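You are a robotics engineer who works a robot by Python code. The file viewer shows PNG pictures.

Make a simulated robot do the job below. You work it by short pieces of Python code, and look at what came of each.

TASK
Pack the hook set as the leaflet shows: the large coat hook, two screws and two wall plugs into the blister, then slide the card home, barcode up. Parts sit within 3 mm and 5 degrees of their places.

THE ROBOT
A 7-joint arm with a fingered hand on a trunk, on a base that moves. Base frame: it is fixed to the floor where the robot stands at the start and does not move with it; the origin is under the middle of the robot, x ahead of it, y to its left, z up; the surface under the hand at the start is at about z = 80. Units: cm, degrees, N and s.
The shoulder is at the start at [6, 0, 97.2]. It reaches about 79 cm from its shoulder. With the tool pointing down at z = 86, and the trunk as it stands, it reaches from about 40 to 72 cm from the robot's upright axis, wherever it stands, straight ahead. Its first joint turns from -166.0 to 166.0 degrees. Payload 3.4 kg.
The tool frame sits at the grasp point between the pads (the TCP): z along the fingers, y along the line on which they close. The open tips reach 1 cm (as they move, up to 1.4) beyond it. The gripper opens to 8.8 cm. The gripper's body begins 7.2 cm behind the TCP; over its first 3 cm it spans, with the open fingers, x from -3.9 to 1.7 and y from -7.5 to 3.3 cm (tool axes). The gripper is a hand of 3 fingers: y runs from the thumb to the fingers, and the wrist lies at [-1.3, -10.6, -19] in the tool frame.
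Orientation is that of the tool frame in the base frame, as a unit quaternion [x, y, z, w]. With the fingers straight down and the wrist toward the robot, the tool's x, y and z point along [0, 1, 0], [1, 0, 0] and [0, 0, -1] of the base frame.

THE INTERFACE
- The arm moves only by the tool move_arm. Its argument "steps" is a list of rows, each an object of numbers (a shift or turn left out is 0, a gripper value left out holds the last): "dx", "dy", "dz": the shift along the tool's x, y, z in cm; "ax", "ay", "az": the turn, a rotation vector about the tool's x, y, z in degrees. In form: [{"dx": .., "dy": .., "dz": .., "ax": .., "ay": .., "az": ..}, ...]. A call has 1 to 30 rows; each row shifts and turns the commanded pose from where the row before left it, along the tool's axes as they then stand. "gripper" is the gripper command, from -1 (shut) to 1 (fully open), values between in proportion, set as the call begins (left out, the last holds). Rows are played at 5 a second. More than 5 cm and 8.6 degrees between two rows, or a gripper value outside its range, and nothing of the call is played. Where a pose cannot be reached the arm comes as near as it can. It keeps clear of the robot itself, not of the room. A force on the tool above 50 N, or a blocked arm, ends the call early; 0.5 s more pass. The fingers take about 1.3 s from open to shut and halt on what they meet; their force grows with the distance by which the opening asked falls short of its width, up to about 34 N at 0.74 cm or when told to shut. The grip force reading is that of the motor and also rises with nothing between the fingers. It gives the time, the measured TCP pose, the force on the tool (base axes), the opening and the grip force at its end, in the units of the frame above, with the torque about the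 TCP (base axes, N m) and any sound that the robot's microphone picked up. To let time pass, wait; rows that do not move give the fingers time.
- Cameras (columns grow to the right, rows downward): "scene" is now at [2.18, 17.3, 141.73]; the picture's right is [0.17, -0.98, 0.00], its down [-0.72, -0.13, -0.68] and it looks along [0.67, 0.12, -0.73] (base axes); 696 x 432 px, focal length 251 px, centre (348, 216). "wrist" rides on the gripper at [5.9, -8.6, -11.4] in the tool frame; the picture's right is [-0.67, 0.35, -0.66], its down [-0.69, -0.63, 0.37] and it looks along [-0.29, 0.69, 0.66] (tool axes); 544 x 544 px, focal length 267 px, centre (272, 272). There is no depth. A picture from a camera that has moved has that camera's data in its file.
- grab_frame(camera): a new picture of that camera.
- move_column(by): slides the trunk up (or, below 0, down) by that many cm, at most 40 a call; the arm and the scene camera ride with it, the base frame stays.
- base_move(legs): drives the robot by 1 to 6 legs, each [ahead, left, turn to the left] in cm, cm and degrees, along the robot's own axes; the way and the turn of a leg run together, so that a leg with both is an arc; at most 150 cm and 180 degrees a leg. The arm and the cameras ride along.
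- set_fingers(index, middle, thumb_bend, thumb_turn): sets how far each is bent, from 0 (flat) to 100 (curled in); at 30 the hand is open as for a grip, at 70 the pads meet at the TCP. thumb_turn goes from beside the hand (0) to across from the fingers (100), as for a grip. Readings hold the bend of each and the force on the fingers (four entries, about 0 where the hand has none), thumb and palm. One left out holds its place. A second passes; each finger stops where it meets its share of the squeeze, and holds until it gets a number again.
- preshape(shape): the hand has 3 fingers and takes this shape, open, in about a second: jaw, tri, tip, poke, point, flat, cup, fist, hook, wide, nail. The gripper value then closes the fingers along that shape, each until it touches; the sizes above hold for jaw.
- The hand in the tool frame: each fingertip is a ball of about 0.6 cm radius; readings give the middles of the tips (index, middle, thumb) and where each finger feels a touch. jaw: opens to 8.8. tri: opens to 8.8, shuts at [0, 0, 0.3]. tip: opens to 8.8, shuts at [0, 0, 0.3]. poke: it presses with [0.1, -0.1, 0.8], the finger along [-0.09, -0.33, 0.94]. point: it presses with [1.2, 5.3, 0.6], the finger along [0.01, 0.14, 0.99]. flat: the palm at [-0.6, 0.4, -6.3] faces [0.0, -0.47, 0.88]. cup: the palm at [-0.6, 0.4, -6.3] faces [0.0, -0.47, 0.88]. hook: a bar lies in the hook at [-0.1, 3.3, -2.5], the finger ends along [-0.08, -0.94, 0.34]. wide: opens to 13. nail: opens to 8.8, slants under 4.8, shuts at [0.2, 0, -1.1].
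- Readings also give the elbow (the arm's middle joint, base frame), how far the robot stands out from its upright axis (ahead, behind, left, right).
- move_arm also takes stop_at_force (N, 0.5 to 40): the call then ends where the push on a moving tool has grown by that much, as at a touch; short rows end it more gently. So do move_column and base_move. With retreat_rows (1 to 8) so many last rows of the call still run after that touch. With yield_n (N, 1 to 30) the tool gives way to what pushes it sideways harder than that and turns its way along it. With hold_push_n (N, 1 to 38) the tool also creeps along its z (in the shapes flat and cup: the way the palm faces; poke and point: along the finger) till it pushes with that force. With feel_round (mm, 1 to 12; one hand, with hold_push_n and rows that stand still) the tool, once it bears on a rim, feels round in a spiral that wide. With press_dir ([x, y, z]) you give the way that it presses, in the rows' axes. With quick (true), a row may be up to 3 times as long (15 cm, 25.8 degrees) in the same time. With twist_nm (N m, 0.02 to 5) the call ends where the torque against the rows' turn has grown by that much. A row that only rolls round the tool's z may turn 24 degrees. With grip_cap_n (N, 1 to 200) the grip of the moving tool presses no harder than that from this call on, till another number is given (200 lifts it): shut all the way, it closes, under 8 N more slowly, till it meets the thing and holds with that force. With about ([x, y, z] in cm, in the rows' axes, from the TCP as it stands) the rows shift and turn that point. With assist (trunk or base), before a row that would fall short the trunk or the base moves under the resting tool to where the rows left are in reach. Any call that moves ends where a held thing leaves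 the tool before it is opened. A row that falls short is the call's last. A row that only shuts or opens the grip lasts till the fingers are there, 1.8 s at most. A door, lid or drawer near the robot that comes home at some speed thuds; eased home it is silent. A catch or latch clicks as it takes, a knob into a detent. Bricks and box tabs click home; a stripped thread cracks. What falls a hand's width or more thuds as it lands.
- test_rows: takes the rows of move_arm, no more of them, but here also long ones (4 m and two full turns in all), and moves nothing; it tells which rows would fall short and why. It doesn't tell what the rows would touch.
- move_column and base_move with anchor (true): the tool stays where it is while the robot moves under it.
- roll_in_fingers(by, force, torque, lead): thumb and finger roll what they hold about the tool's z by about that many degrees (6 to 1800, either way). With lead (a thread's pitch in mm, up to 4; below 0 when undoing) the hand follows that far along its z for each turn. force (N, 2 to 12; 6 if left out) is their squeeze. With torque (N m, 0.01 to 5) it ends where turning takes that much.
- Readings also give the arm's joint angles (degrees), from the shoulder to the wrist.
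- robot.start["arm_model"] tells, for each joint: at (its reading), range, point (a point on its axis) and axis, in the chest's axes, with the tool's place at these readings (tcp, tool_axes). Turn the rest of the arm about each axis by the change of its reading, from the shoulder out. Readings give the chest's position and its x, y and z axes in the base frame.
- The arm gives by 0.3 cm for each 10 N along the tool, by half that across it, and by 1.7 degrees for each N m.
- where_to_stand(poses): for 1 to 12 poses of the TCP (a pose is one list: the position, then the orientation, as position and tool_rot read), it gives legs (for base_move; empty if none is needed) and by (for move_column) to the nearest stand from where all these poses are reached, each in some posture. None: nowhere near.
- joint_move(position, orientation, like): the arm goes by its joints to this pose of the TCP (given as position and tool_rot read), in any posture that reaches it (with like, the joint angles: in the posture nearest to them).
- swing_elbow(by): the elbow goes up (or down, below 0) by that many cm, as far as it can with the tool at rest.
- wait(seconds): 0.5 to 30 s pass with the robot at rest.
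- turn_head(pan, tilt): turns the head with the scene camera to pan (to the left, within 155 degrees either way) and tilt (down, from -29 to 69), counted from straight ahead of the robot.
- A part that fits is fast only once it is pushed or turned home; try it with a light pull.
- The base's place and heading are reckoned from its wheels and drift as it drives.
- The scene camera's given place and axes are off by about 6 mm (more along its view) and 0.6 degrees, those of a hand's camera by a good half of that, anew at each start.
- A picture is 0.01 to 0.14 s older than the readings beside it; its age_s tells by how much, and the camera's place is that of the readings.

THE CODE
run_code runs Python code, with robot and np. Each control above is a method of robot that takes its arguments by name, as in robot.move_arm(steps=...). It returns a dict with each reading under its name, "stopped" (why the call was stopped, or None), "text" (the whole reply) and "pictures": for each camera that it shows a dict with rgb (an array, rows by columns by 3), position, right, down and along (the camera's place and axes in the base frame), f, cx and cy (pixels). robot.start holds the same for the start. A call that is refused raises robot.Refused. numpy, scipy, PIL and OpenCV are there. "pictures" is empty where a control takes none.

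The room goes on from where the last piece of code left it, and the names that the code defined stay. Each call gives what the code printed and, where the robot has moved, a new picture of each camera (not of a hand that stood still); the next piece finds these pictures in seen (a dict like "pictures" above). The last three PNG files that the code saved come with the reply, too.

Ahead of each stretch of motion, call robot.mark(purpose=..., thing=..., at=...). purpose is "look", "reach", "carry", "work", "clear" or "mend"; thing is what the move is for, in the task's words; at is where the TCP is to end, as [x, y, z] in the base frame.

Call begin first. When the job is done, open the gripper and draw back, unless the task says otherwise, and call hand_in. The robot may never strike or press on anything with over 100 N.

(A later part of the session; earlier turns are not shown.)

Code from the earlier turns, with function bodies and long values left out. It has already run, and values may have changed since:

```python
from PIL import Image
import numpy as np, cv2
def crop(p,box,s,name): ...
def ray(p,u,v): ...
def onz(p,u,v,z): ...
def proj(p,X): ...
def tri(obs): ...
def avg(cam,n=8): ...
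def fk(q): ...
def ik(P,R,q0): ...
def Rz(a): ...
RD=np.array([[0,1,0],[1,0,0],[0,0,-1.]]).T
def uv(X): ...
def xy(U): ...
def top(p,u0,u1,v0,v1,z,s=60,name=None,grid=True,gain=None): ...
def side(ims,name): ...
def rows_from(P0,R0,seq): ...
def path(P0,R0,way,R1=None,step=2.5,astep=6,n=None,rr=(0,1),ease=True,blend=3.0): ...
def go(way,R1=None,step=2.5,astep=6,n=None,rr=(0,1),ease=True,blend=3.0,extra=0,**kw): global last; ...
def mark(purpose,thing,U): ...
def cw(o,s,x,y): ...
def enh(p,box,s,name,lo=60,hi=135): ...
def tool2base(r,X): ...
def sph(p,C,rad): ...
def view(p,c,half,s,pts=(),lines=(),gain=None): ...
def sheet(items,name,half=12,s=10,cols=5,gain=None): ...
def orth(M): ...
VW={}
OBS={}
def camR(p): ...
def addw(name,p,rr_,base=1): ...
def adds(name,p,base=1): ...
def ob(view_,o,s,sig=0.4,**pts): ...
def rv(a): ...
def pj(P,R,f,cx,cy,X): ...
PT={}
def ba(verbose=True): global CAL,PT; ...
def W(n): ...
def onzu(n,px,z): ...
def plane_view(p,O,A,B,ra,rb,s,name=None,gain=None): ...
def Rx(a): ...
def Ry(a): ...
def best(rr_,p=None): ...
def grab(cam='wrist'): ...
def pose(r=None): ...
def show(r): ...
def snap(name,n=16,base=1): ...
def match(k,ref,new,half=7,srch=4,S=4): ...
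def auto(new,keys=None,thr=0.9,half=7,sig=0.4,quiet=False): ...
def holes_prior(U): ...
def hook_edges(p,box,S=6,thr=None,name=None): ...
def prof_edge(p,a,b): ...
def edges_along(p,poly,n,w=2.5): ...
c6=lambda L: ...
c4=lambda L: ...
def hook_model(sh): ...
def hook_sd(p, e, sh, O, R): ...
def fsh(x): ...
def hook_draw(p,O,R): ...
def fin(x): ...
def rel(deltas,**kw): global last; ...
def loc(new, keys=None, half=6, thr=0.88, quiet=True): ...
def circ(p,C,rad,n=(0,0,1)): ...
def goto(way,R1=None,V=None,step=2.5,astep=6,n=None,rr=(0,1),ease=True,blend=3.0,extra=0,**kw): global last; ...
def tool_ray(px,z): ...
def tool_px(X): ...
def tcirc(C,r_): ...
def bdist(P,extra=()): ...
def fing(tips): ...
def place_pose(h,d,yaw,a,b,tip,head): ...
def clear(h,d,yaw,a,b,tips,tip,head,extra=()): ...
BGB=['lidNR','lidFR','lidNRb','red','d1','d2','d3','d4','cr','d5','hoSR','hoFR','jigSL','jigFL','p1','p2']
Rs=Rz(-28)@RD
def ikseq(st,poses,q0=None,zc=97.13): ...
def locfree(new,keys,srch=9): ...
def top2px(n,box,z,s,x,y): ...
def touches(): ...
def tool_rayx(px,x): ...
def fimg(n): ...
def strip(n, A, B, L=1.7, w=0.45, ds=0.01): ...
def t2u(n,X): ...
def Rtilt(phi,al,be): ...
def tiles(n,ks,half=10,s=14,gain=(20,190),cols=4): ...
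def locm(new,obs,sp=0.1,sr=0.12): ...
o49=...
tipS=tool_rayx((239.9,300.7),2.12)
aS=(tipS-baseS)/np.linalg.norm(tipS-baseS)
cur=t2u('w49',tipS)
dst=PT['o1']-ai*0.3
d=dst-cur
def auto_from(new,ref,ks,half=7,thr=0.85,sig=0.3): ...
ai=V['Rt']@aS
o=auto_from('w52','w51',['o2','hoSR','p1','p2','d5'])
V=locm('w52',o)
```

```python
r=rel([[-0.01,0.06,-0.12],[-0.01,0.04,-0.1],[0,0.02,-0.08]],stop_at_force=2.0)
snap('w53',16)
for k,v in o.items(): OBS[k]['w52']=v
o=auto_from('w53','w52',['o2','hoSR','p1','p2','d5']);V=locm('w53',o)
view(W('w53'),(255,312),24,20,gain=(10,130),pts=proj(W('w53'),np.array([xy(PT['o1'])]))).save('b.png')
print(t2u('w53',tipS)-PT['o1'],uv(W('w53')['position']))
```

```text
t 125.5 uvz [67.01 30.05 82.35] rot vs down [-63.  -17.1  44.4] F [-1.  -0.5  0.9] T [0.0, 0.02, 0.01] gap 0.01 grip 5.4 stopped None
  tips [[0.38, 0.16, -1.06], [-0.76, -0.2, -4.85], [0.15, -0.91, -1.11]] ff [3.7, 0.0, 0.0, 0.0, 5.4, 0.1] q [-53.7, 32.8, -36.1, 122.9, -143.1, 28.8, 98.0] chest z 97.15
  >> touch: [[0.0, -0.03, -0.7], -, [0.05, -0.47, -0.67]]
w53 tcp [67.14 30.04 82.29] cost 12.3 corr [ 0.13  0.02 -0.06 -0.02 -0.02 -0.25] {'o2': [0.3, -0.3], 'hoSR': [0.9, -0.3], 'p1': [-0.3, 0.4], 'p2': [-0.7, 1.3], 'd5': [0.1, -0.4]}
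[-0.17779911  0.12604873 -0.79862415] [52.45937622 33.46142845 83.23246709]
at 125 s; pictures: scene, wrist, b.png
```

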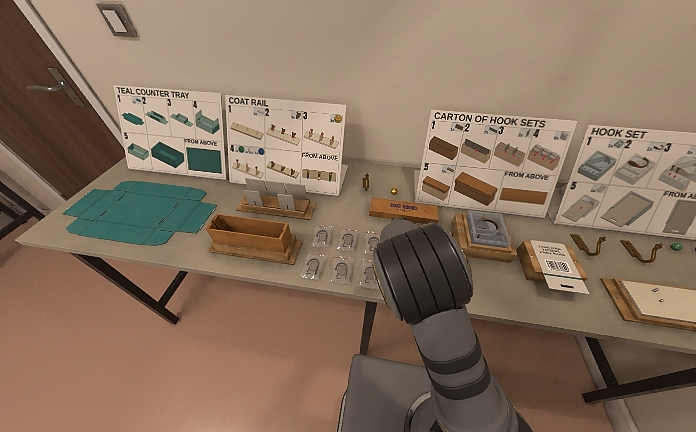

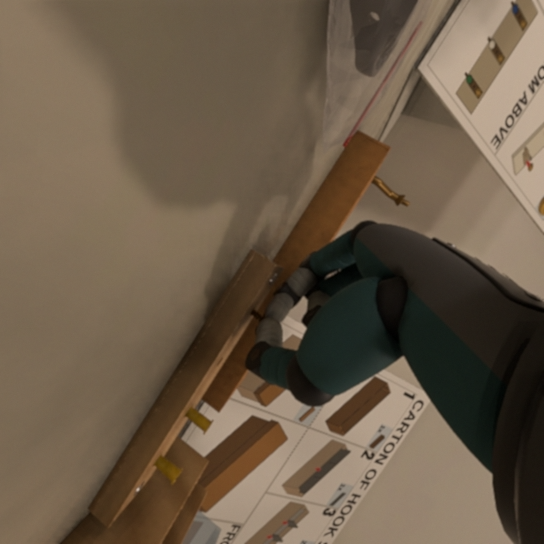

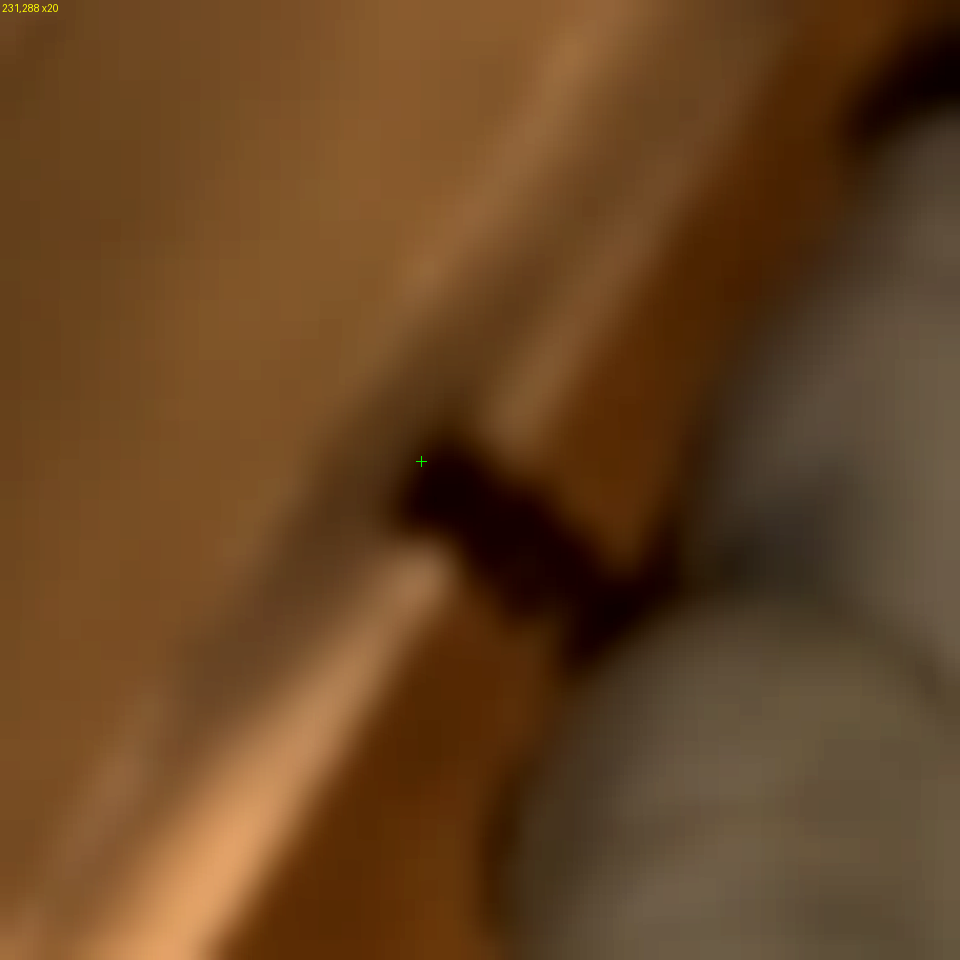

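```python
last=robot.move_arm(steps=[dict(dx=0.0)]*3,gripper=-0.64);show(last)
snap('w54',16)
view(W('w54'),(262,316),30,16,gain=(10,150)).save('b.png')
```

```text
t 127.1 uvz [67.01 30.09 82.32] rot vs down [-63.  -17.1  44.4] F [-0.   0.6  0.3] T [0.01, 0.0, 0.0] gap 1.64 grip 0.1 stopped None
  tips [[0.19, 1.36, -1.07], [-0.77, -0.26, -4.04], [0.25, -1.52, -1.13]] ff [0.0, 0.0, 0.0, 0.0, 0.1, 0.0] q [-53.7, 32.8, -36.0, 122.9, -143.1, 28.8, 98.0] chest z 97.15
  >> mean force: [-0.28, 0.02, 0.06]
at 127 s; pictures: scene, wrist, b.png
```

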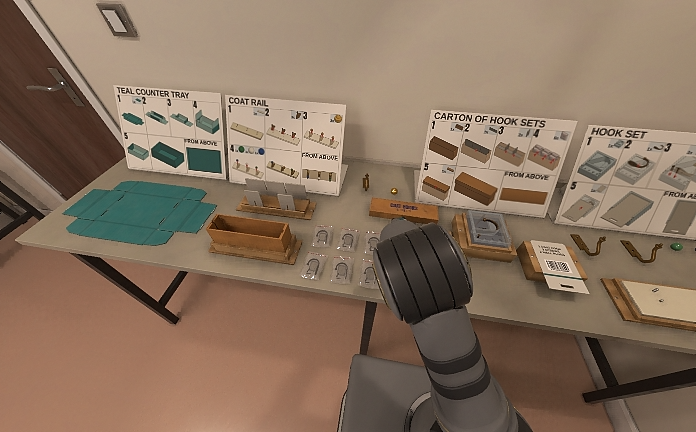

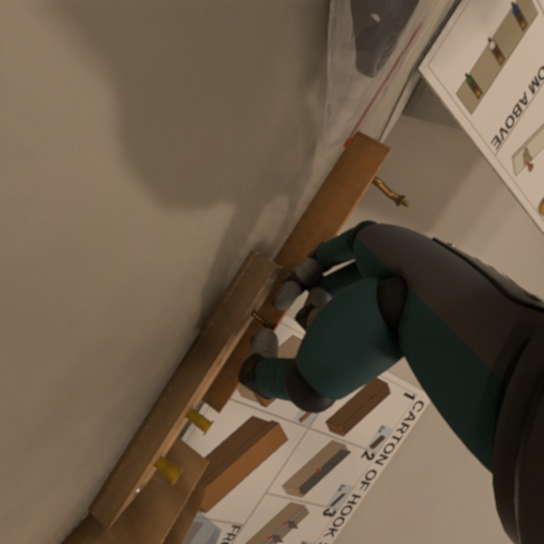

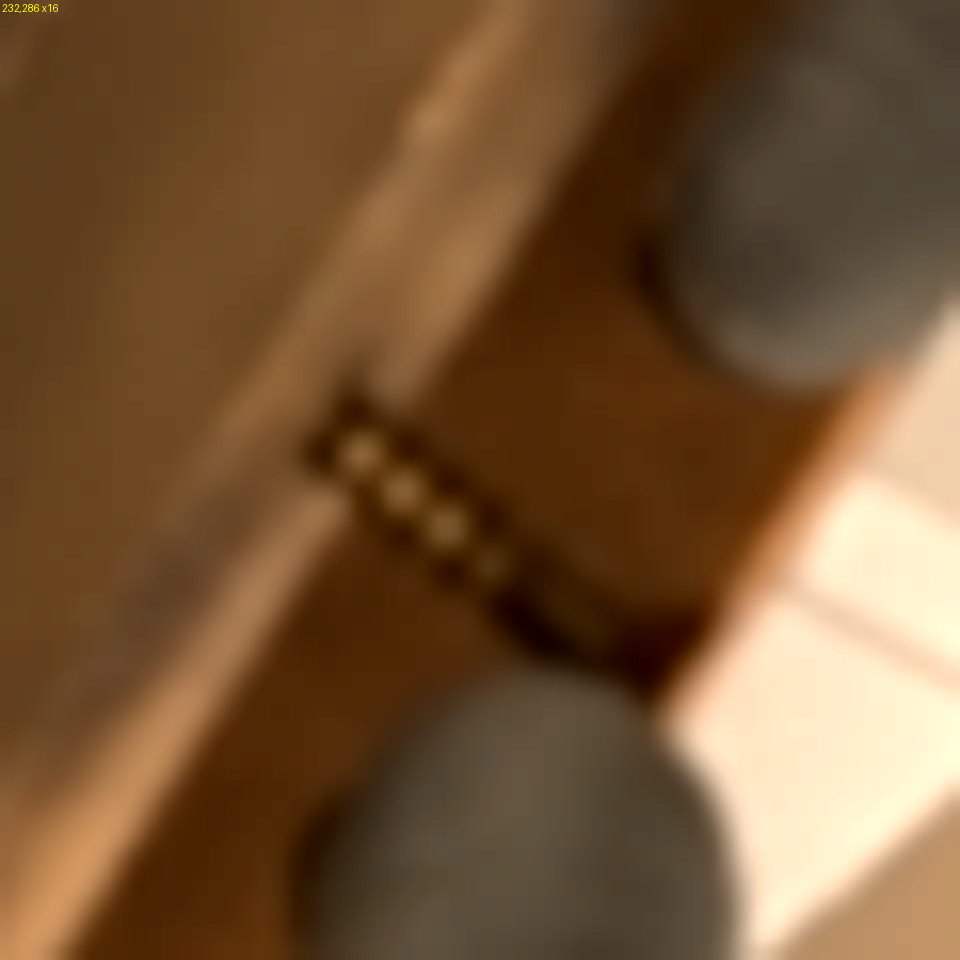

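```python
for k,v in o.items(): OBS[k]['w53']=v
print(Rs.round(2))
mark('mend','screw',[65.9,30.65,83.8])
P0=V['tcp']
r=goto([P0+[-0.1,0.1,2.0],[66.0,30.6,85.6]],Rs,V=V,astep=6.3,rr=(0.1,1),blend=1.0)
last=robot.preshape(shape='tri');show(last)
G=np.array([66.05,30.56,0])-0.2*Rs[:,1]
r=goto([[G[0],G[1],83.9]],Rs,n=6,gripper=-0.7)
snap('w55',16);V=loc('w55',['hoSL','hoFL','hoNL','o2','p1','p2','jigSL','hoSR','hoFR','red','d1','d2','d3','d4','cr','d5'],thr=0.85)
p=W('w55')
pts=proj(p,np.array([xy([66.05,30.56,z]) for z in (81.45,82.75)]))
view(p,(250,328),40,12,gain=(0,190),pts=pts).save('a.png')
```

```text
[[ 0.47  0.88  0.  ]
 [ 0.88 -0.47  0.  ]
 [ 0.    0.   -1.  ]]
t 131.3 uvz [66.05 30.76 85.56] rot vs down [ -0.2   0.  -28. ] F [0.2 0.6 0.6] T [0.0, 0.03, -0.02] gap 1.67 grip 0.1 stopped None
  tips [[0.19, 1.36, -1.07], [-0.77, -0.26, -4.04], [0.25, -1.52, -1.13]] ff [0.1, 0.0, 0.1, 0.0, 0.0, 0.0] q [-37.0, 23.1, -25.1, 104.9, -31.7, 30.2, 68.5] chest z 97.14
t 132.2 uvz [66.03 30.74 85.54] rot vs down [ -0.3   0.1 -27.9] F [0.7 1.4 0.1] T [-0.01, 0.01, 0.03] gap 8.35 grip 0.2 stopped None
  tips [[0.56, 4.77, 0.3], [-0.71, 4.51, 0.37], [0.14, -4.88, 0.27]] ff [0.0, 0.0, 0.0, 0.1, 0.0, 0.0] q [-37.0, 23.1, -25.1, 105.0, -31.7, 30.2, 68.4] chest z 97.14
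t 133.8 uvz [65.68 30.62 83.82] rot vs down [  0.2   0.3 -28. ] F [ 0.  -0.2 -0.1] T [0.01, 0.01, 0.01] gap 1.36 grip 0.0 stopped None
  tips [[0.68, 1.21, 0.24], [-0.77, 1.18, 0.3], [-0.06, -1.29, 0.2]] ff [0.0, 0.0, 0.0, 0.1, 0.0, 0.0] q [-37.5, 24.6, -25.8, 106.7, -32.5, 27.3, 70.5] chest z 97.14
w55 tcp [65.71 30.61 83.85] n 9 cost 3.7 corr [ 0.03  0.01  0.03 -0.03 -0.02  0.02]
at 134 s; pictures: scene, wrist, a.png
```

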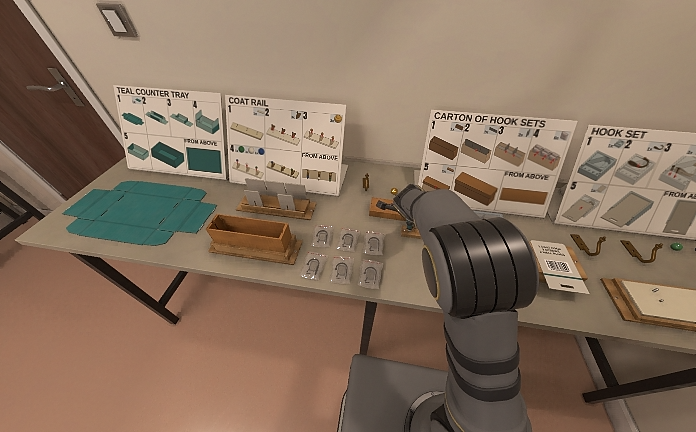

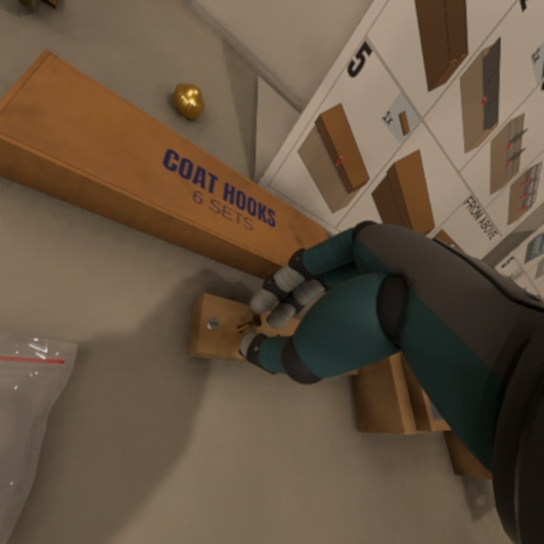

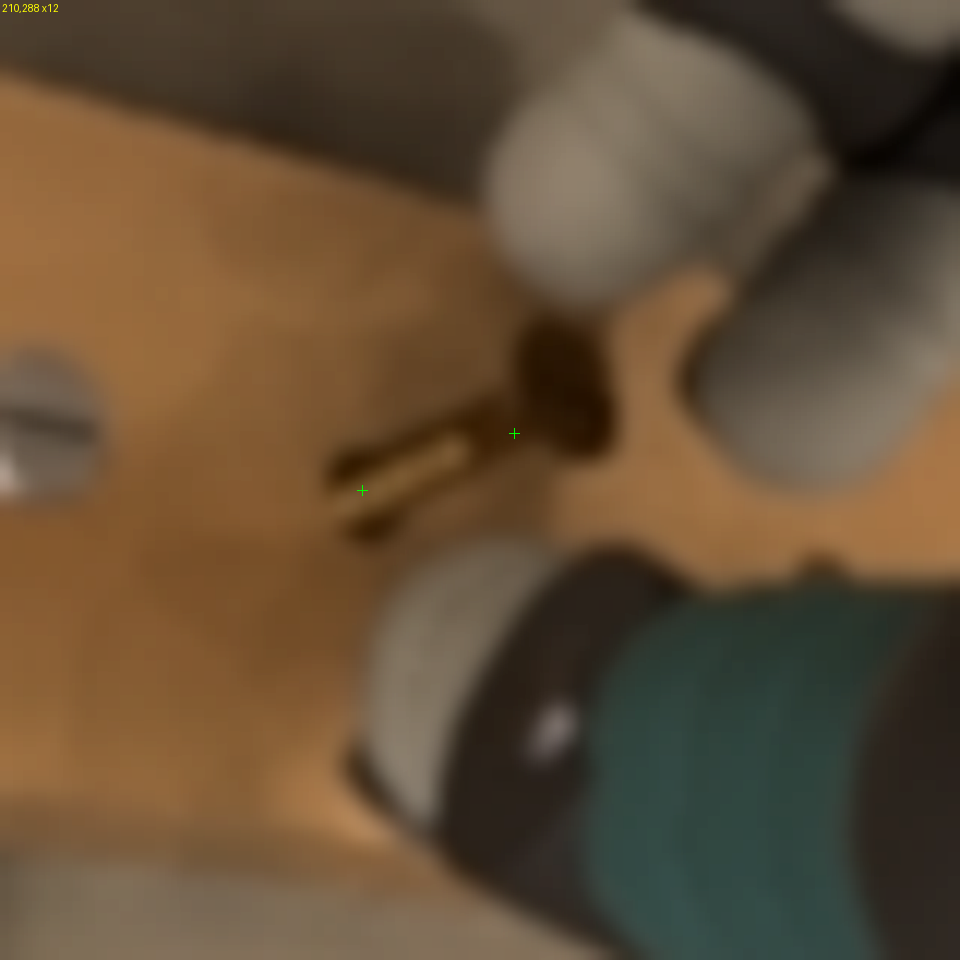

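```python
VW['w54']['tcp']=None
o=auto_from('w54','w53',['o2','hoSR','p1','p2','d5']);V4=locm('w54',o)
for z in (82.75,82.9,83.0,83.1):
    X=onzu('w55',(257.2,320.3),z);print(X.round(2),proj(W('w54'),np.array([xy(X)])).round(1),(V['Rt'].T@(X-V['tcp'])).round(2))
print(onzu('w55',(210+360/12,288+497/12),81.45))
pts=[proj(W('w54'),np.array([xy(onzu('w55',(257.2,320.3),z))]))[0] for z in (82.75,82.9,83.0,83.1)]
view(W('w54'),(266,322),20,24,gain=(10,150),pts=pts).save('b.png')
```

```text
w54 tcp [67.16 30.07 82.26] cost 19.1 corr [ 0.15  0.02 -0.05 -0.04 -0.01 -0.26] {'o2': [0.4, -0.4], 'hoSR': [1.2, -0.4], 'p1': [-0.6, 1.0], 'p2': [-0.9, 1.7], 'd5': [0.1, -0.3]}
[66.35 30.25 82.75] [[270.8 330.3]] [-0.02  0.74  1.09]
[66.29 30.36 82.9 ] [[274.2 330.3]] [0.05 0.63 0.95]
[66.25 30.44 83.  ] [[276.5 330.3]] [0.1  0.56 0.85]
[66.21 30.52 83.1 ] [[278.8 330.3]] [0.15 0.49 0.75]
[66.01424176 30.57341301 81.45      ]
at 134 s; pictures: b.png
```

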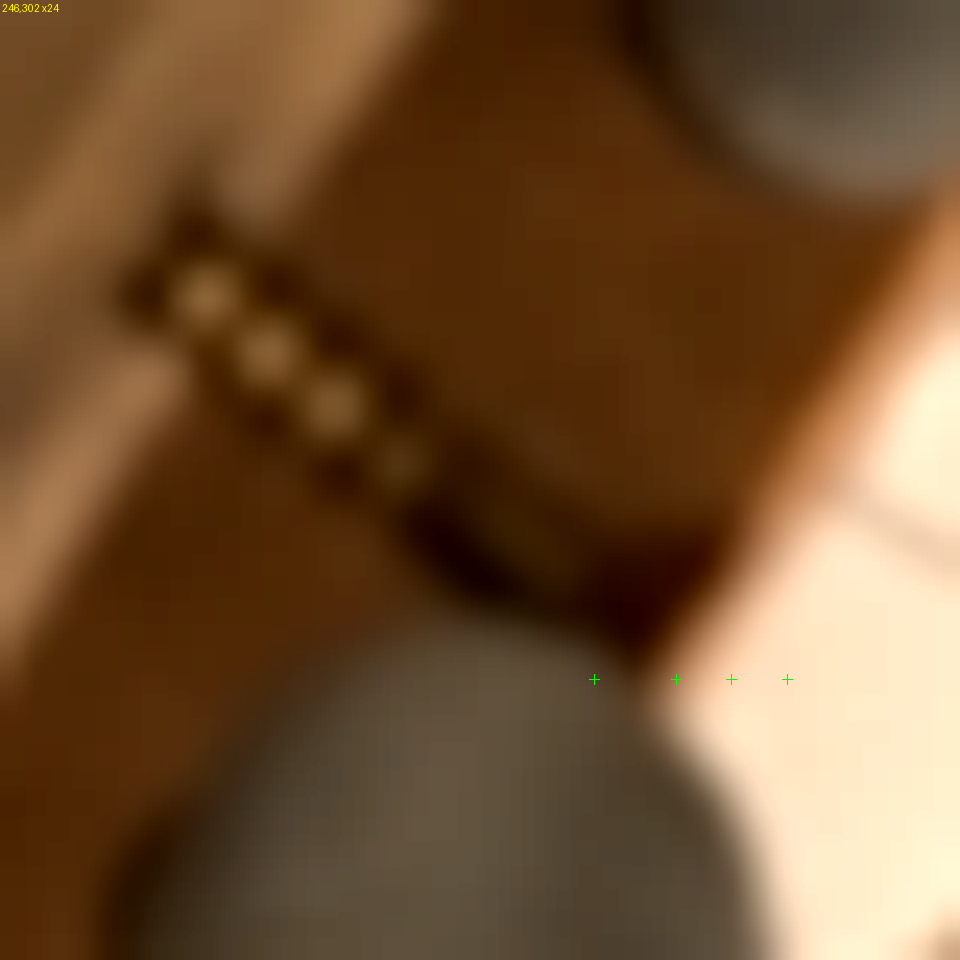

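```python
print(last['bend'],last['fingertips'])
BGH5=['hoSL','hoFL','hoNL','p1','p2','jigSL','hoSR','hoFR','red','d1','d2','d3','d4','cr','d5']
mark('mend','screw',[65.8,30.6,82.65])
G=np.array([66.05,30.56,0])-0.22*Rs[:,1]+0.03*Rs[:,0];print(G)
r=goto([[G[0],G[1],83.6],[G[0],G[1],82.7]],Rs,V=V,n=6,blend=0.2,gripper=-0.58,stop_at_force=1.8)
print(last['bend'])
snap('w56',16);V=loc('w56',BGH5,thr=0.85)
p=W('w56')
pts=proj(p,np.array([xy([66.05,30.56,z]) for z in (81.45,82.75)]))
print(V['Rt'].T@(np.array([66.05,30.56,82.75])-V['tcp']))
view(p,(258,322),40,12,gain=(0,190),pts=pts).save('a.png')
```

```text
[65.0, 65.0, 64.0, 100.0] [[0.68, 1.21, 0.24], [-0.77, 1.18, 0.3], [-0.06, -1.29, 0.2]]
[65.86983568 30.68977217  0.        ]
t 135.5 uvz [66.   30.68 82.62] rot vs down [  0.3  -0.2 -27.9] F [-0.6  0.7 -0.2] T [0.0, -0.02, -0.05] gap 1.7 grip 0.0 stopped None
  tips [[0.67, 1.58, 0.39], [-0.67, 1.53, 0.25], [0.04, -1.63, 0.32]] ff [0.0, 0.1, 0.0, 0.0, 0.0, 0.0] q [-38.1, 26.8, -26.6, 106.7, -33.1, 25.1, 72.4] chest z 97.14
[61.0, 62.0, 62.0, 100.0]
w56 tcp [66.04 30.69 82.64] n 9 cost 3.5 corr [ 0.04  0.01  0.02 -0.02 -0.02  0.01]
[-0.10558334  0.06835481 -0.11257939]
at 135 s; pictures: scene, wrist, a.png
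```

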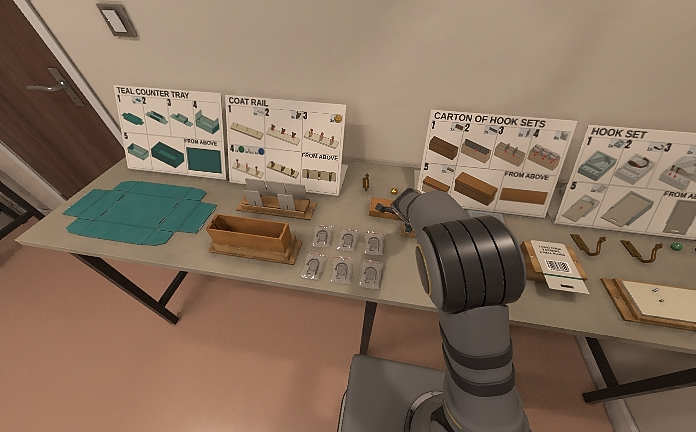

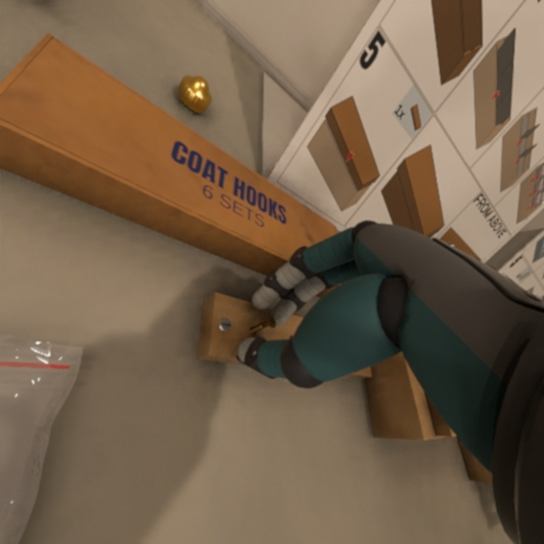

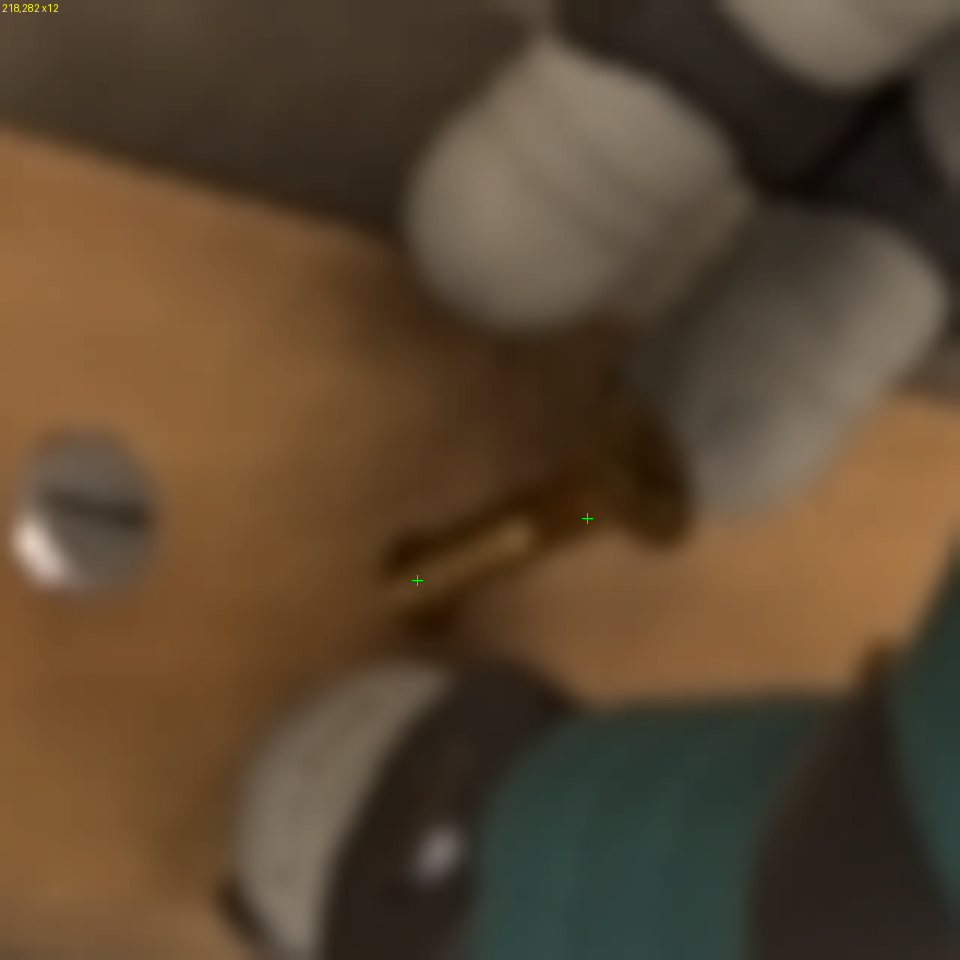

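```python
r=rel([[-0.1,0,0.02],[-0.08,0,0.02],[0,0,0],[0,0,0]],gripper=-0.99,grip_cap_n=3)
print(last['bend'])
snap('w57',16);V=loc('w57',BGH5,thr=0.85)
p=W('w57')
pts=proj(p,np.array([xy([66.05,30.56,z]) for z in (81.45,82.75)]))
print(V['Rt'].T@(np.array([66.05,30.56,82.75])-V['tcp']))
view(p,(262,320),30,16,gain=(0,170),pts=pts).save('a.png')
```

```text
t 136.7 uvz [65.9  30.63 82.74] rot vs down [  0.2  -0.2 -27.9] F [-0.2 -0.7  0. ] T [-0.01, -0.01, 0.03] gap 0.0 grip 3.1 stopped None
  tips [[0.73, 0.24, 0.28], [-0.73, 0.4, 0.34], [0.02, -0.47, 0.23]] ff [1.7, 1.8, 0.1, 0.0, 2.8, 0.1] q [-38.2, 26.5, -26.7, 107.0, -33.3, 25.1, 72.5] chest z 97.14
  >> mean force: [-0.12, 0.02, 0.0]
  >> touch: [[0.33, 0.1, -0.04], [-0.28, 0.43, 0.15], [0.12, -0.02, 0.12]]
[70.0, 70.0, 70.0, 100.0]
w57 tcp [65.94 30.64 82.71] n 10 cost 5.8 corr [ 0.03  0.02 -0.03 -0.02 -0.   -0.02]
[-0.01683804  0.13503495 -0.03564157]
at 137 s; pictures: scene, wrist, a.png
```

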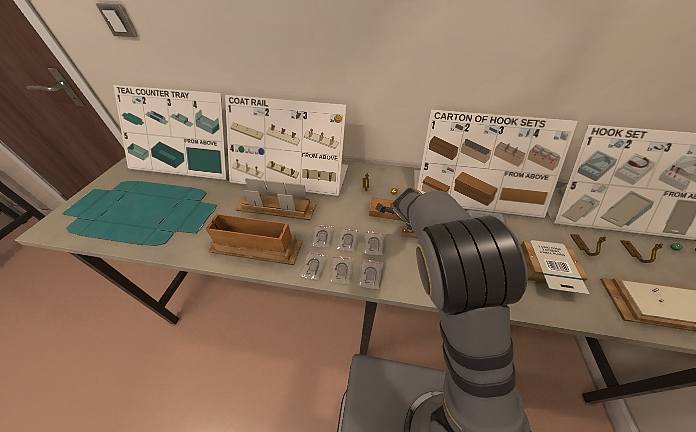

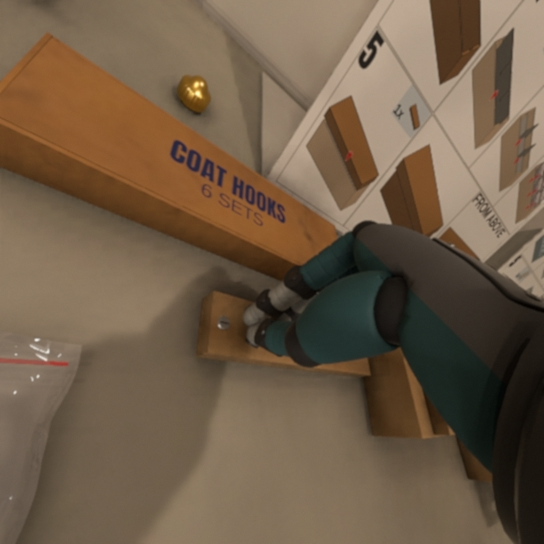

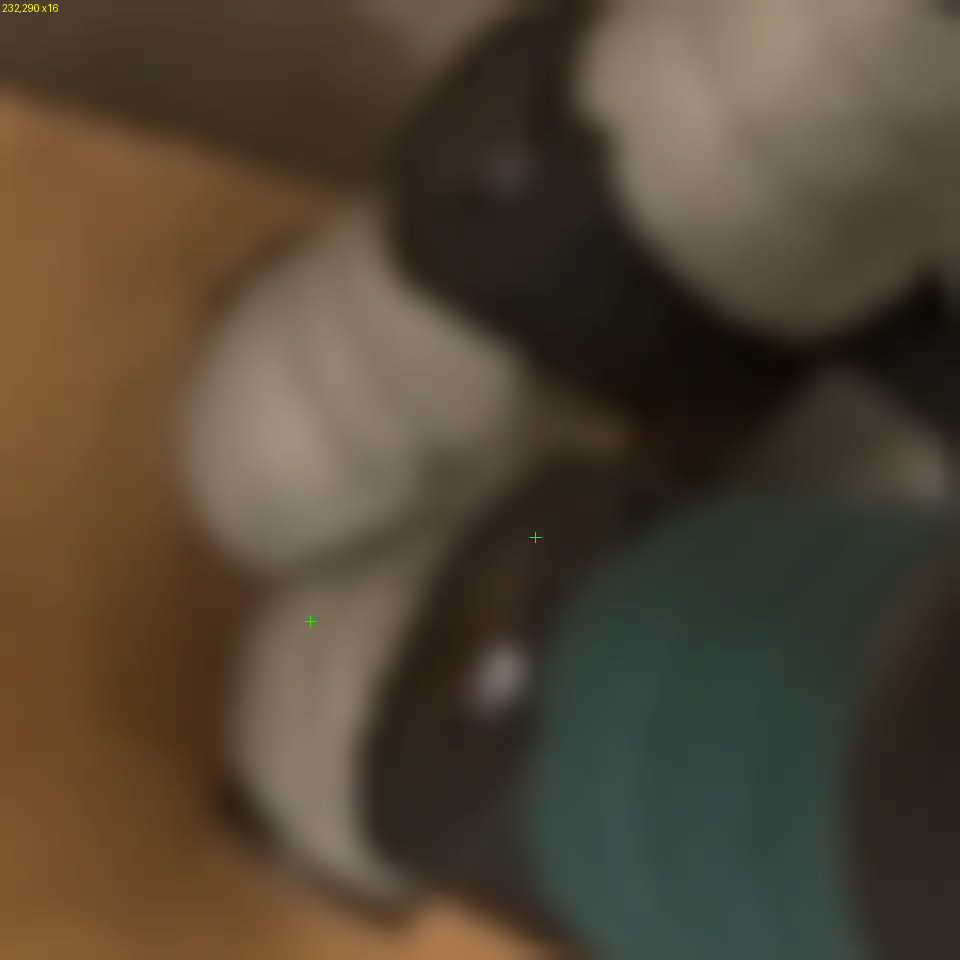

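```python
last=robot.set_fingers(index=69.3,middle=69.5,thumb_bend=69.3);show(last);print(last['bend'])
snap('w58',16);V=loc('w58',BGH5,thr=0.85)
p=W('w58')
view(p,(262,320),30,16,gain=(0,170),pts=pts).save('a.png')
```

```text
t 137.7 uvz [65.92 30.64 82.76] rot vs down [  0.2  -0.2 -27.9] F [-1.2 -0.4  0.4] T [0.01, 0.02, 0.01] gap 0.0 grip 0.4 stopped None
  tips [[0.78, 0.52, 0.39], [-0.76, 0.57, 0.44], [-0.01, -0.71, 0.28]] ff [0.0, 0.1, 0.0, 0.0, 0.1, 0.0] q [-38.2, 26.5, -26.7, 106.9, -33.3, 25.1, 72.5] chest z 97.14
  >> mean force: [0.13, -0.29, -0.32]
[66.0, 70.0, 70.0, 100.0]
w58 tcp [65.94 30.65 82.72] n 10 cost 6.4 corr [ 0.02  0.01 -0.04 -0.02 -0.   -0.03]
at 138 s; pictures: scene, wrist, a.png
```

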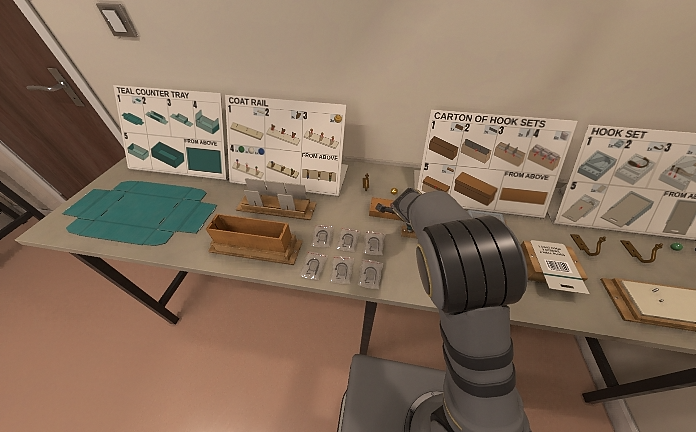

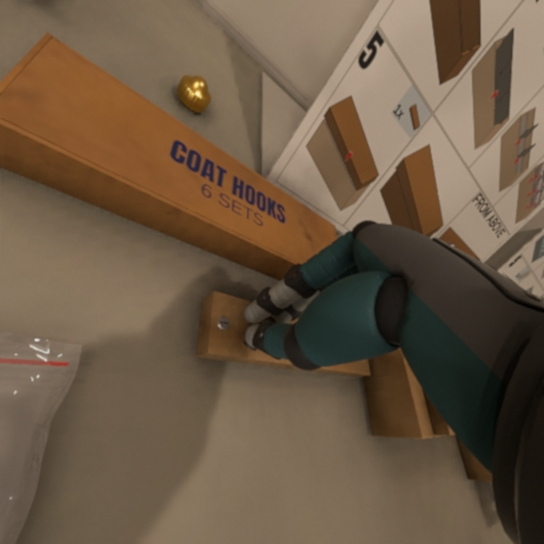

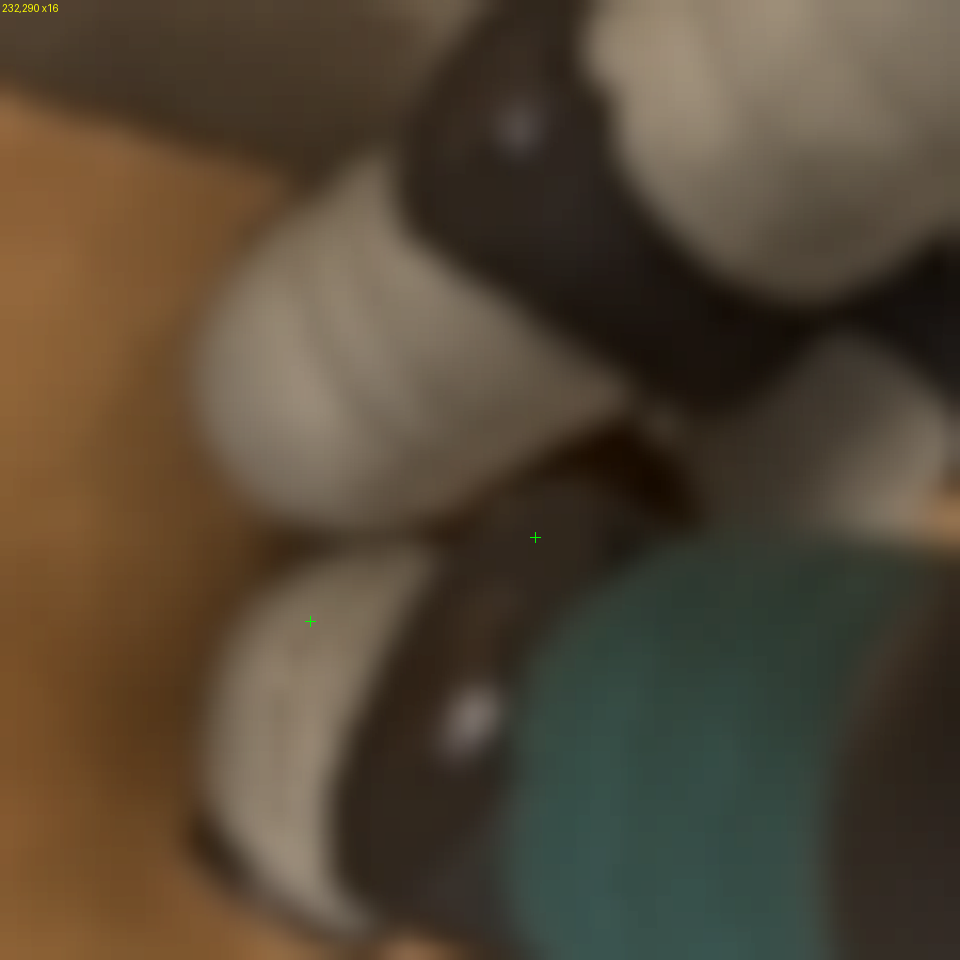

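```python
last=robot.set_fingers(index=70,middle=70.3,thumb_bend=70);show(last);print(last['bend'])
snap('w59',16)
mark('mend','screw',[65.9,30.6,84.5])
r=rel([[0,0,0.3],[0,0,0.35]])
snap('w60',16);V=loc('w60',BGH5,thr=0.85)
im=Image.new('RGB',(1200,600))
im.paste(view(W('w59'),(258,322),25,12,gain=(0,150)),(0,0))
im.paste(view(W('w60'),(258,322),25,12,gain=(0,150),pts=proj(W('w60'),np.array([xy([66.05,30.56,81.45])]))),(600,0));im.save('a.png')
```

```text
t 138.7 uvz [65.92 30.64 82.76] rot vs down [  0.2  -0.2 -27.9] F [ 0.3 -0.3 -0.6] T [0.03, 0.0, -0.01] gap 0.0 grip 0.6 stopped None
  tips [[0.78, 0.52, 0.39], [-0.76, 0.57, 0.44], [-0.01, -0.71, 0.28]] ff [0.1, 0.1, 0.0, 0.1, 0.2, 0.0] q [-38.2, 26.5, -26.7, 106.9, -33.3, 25.1, 72.5] chest z 97.14
  >> mean force: [-0.02, 0.07, 0.18]
[66.0, 69.0, 70.0, 100.0]
t 139.5 uvz [65.75 30.8  83.38] rot vs down [  0.3  -0.2 -27.9] F [0.7 0.3 0. ] T [-0.01, 0.01, 0.03] gap 0.0 grip 0.6 stopped None
  tips [[0.78, 0.52, 0.39], [-0.76, 0.57, 0.44], [-0.01, -0.71, 0.28]] ff [0.2, 0.3, 0.0, 0.0, 0.1, 0.0] q [-38.4, 25.4, -26.5, 107.0, -33.2, 26.1, 71.9] chest z 97.14
w60 tcp [65.8  30.74 83.4 ] n 10 cost 5.6 corr [ 0.06 -0.04  0.01 -0.02 -0.02 -0.04]
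at 140 s; pictures: scene, wrist, a.png
```

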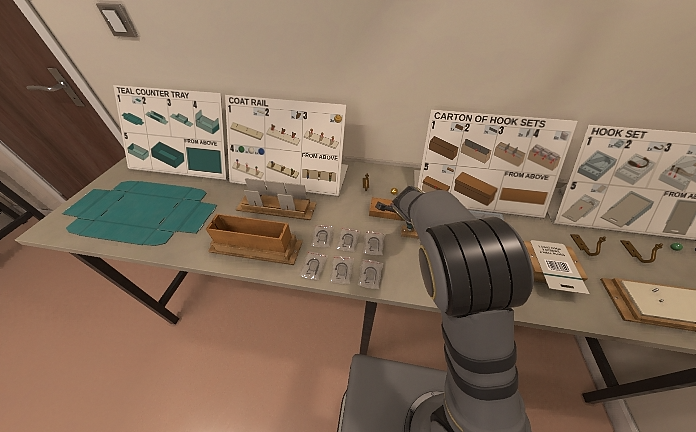

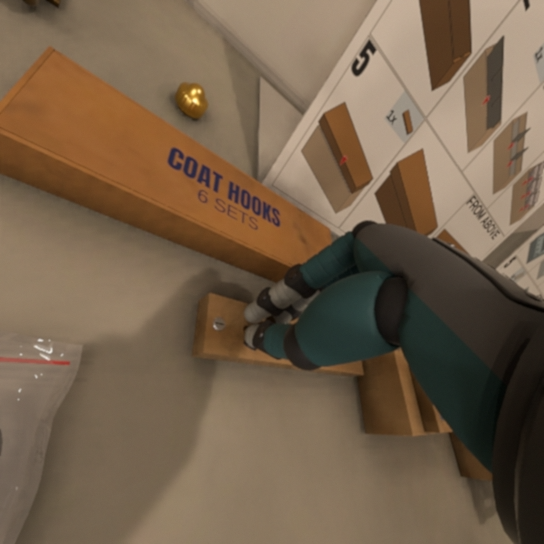

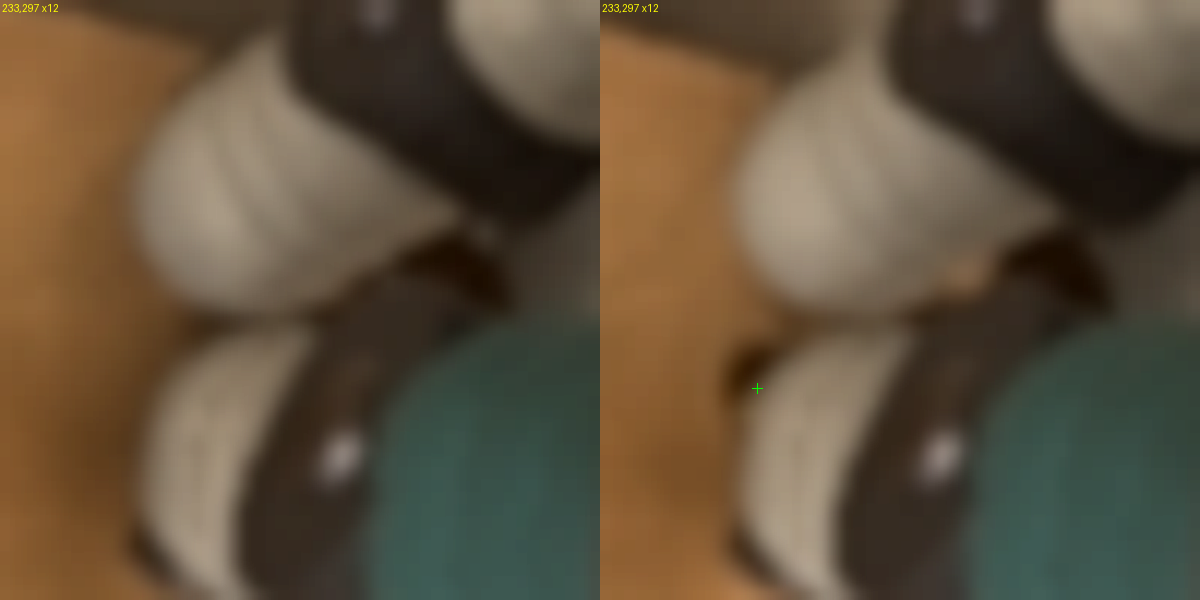

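```python
mark('mend','screw',[63.0,10.9,87.2])
r=rel([[0,0,0.4],[0,0,0.5],[0,0,0.4]])
snap('w61',20);V=loc('w61',BGH5,thr=0.85)
pp=tool_px(np.array([[0,0.33,2.12],[0,0.5,2.3],[0,0.5,-0.1]]));print(pp)
view(W('w61'),(256,322),24,20,gain=(10,170),pts=pp).save('a.png')
```

```text
t 140.7 uvz [65.8  30.86 84.61] rot vs down [  0.3  -0.2 -27.9] F [-0.2 -0.7 -0.7] T [0.0, 0.0, -0.01] gap 0.0 grip 0.1 stopped None
  tips [[0.78, 0.52, 0.39], [-0.76, 0.57, 0.44], [-0.01, -0.71, 0.28]] ff [0.0, 0.0, 0.1, 0.1, 0.0, 0.0] q [-38.0, 23.7, -26.0, 106.5, -32.6, 28.0, 70.4] chest z 97.14
w61 tcp [65.78 30.8  84.65] n 10 cost 4.1 corr [ 0.   -0.06  0.04 -0.03 -0.01  0.01]
[[244.02053308 329.14434475]
 [243.48227445 327.65043138]
 [268.37179447 318.18304216]]
at 141 s; pictures: scene, wrist, a.png
```

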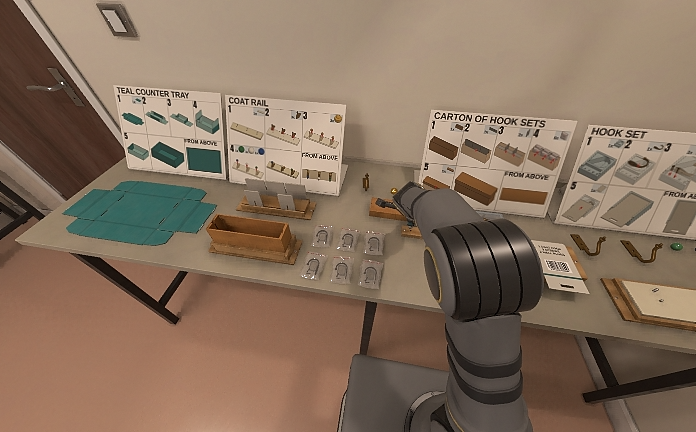

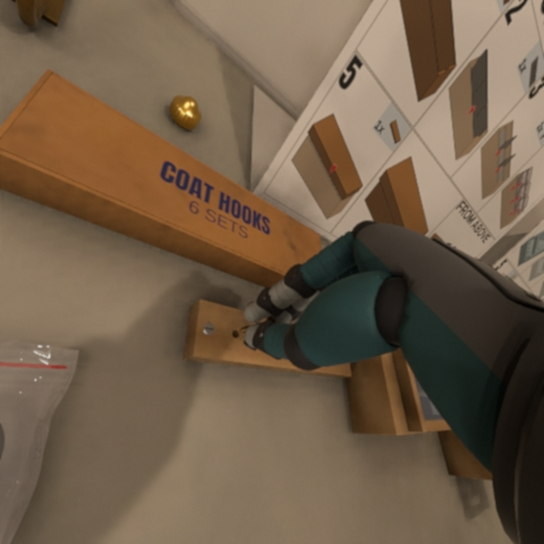

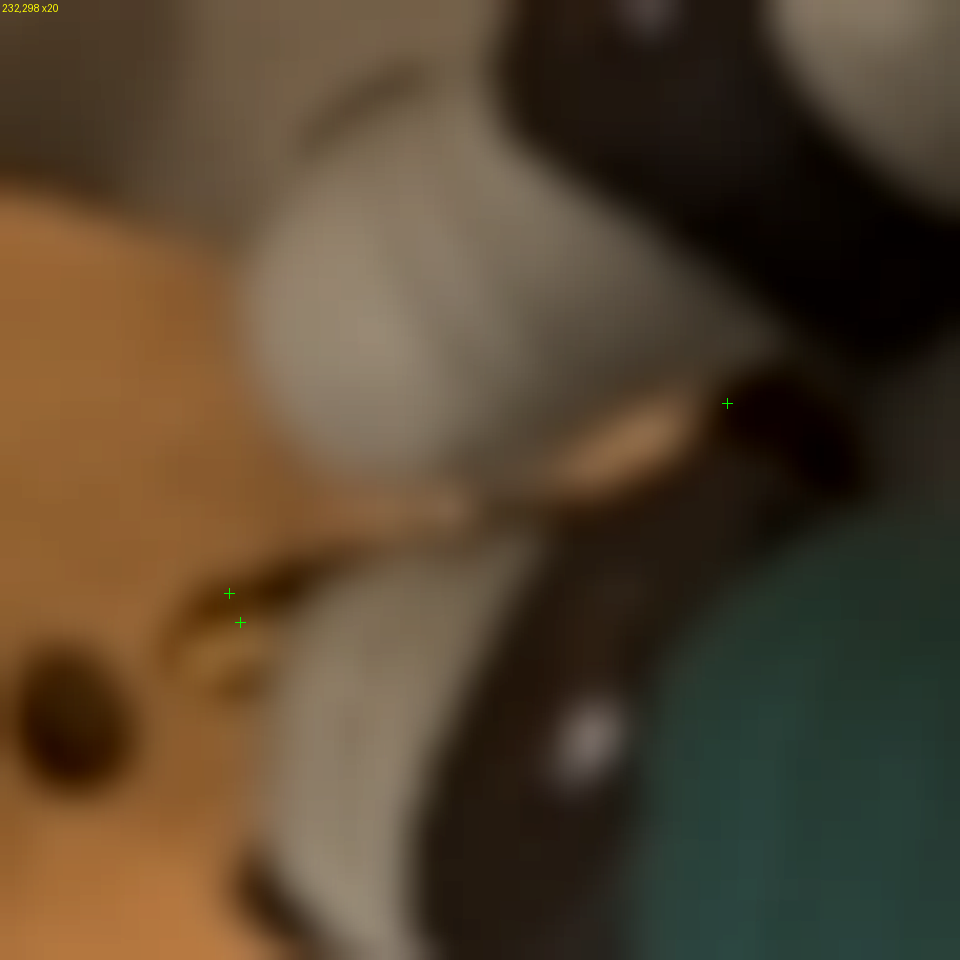

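```python
for z in (2.2,2.3,2.4,2.5): print(tool_ray((239.9,331.0),z).round(2))
for z in (-0.2,-0.1,0.0): print(tool_ray((269.3,321.5),z).round(2))
print(V['Rt'].T@(PT['o1']-V['tcp']))
tipT=tool_ray((239.9,331.0),2.38);headT=np.array([0,0.35,-0.08])
for yaw in (-60,-45,-28,-10,10,28,45,60,90):
    print(yaw,[clear(PT['h2'],d,yaw,0,0,last['fingertips'],tipT,headT).round(2).tolist() for d in (0.6,0.9)])
```

```text
[0.15 0.09 2.2 ]
[0.1  0.15 2.3 ]
[0.06 0.21 2.4 ]
[0.02 0.28 2.5 ]
[-0.09  0.3  -0.2 ]
[-0.14  0.37 -0.1 ]
[-0.2   0.45  0.  ]
[-0.10429242  0.34104449  3.20670193]
-60 [[0.24, 0.61, 0.52], [0.15, 0.41, 0.35]]
-45 [[0.26, 0.71, 0.32], [0.15, 0.41, 0.11]]
-28 [[0.34, 0.71, 0.18], [0.19, 0.41, -0.07]]
-10 [[0.46, 0.62, 0.12], [0.32, 0.41, -0.15]]
10 [[0.68, 0.38, 0.13], [0.46, 0.24, -0.14]]
28 [[0.76, 0.24, 0.21], [0.46, 0.1, -0.04]]
45 [[0.76, 0.15, 0.37], [0.46, 0.05, 0.17]]
60 [[0.65, 0.14, 0.6], [0.46, 0.06, 0.44]]
90 [[0.42, 0.24, 0.87], [0.41, 0.24, 0.57]]
at 141 s; pictures: none, as the robot has not moved
```

```python
tipT=np.array([0.07,0.2,2.38]);R2=Rz(-40)@RD
P2=PT['h2']+[0,0,0.85]-R2@tipT;print(P2)
mark('carry','screw',P2-[0,0,1.6])
r=goto([[65.6,30,87.5],[64,19,91.4],[P2[0],P2[1]+0.3,91.2],P2],R2,V=V,step=1.1,blend=3)
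snap('w62',20);V=loc('w62',BGB+['h1','h3','h4'],thr=0.85)
p=W('w62');hp=proj(p,np.array([xy(PT[k]) for k in('h1','h2','h3','h4')]))
view(p,(245,332),36,13,gain=(10,190),pts=hp).save('a.png')
print(V['tcp']+V['Rt']@tipT-PT['h2'])
```

```text
[62.945145   10.84544846 89.1146408 ]
t 145.4 uvz [62.93 10.79 89.41] rot vs down [ -0.1   0.  -40.2] F [-0.5  0.  -0.2] T [0.0, 0.01, 0.0] gap 0.0 grip 0.1 stopped None
  tips [[0.78, 0.52, 0.39], [-0.76, 0.57, 0.44], [-0.01, -0.71, 0.28]] ff [0.0, 0.0, 0.0, 0.0, 0.0, 0.0] q [-17.2, 13.7, -31.6, 110.1, -22.0, 26.8, 45.7] chest z 97.14
w62 tcp [62.94 10.72 89.44] n 9 cost 4.1 corr [ 0.03 -0.07  0.03 -0.02  0.02  0.02]
[-0.01112881 -0.13243899  1.17411279]
at 145 s; pictures: scene, wrist, a.png
```

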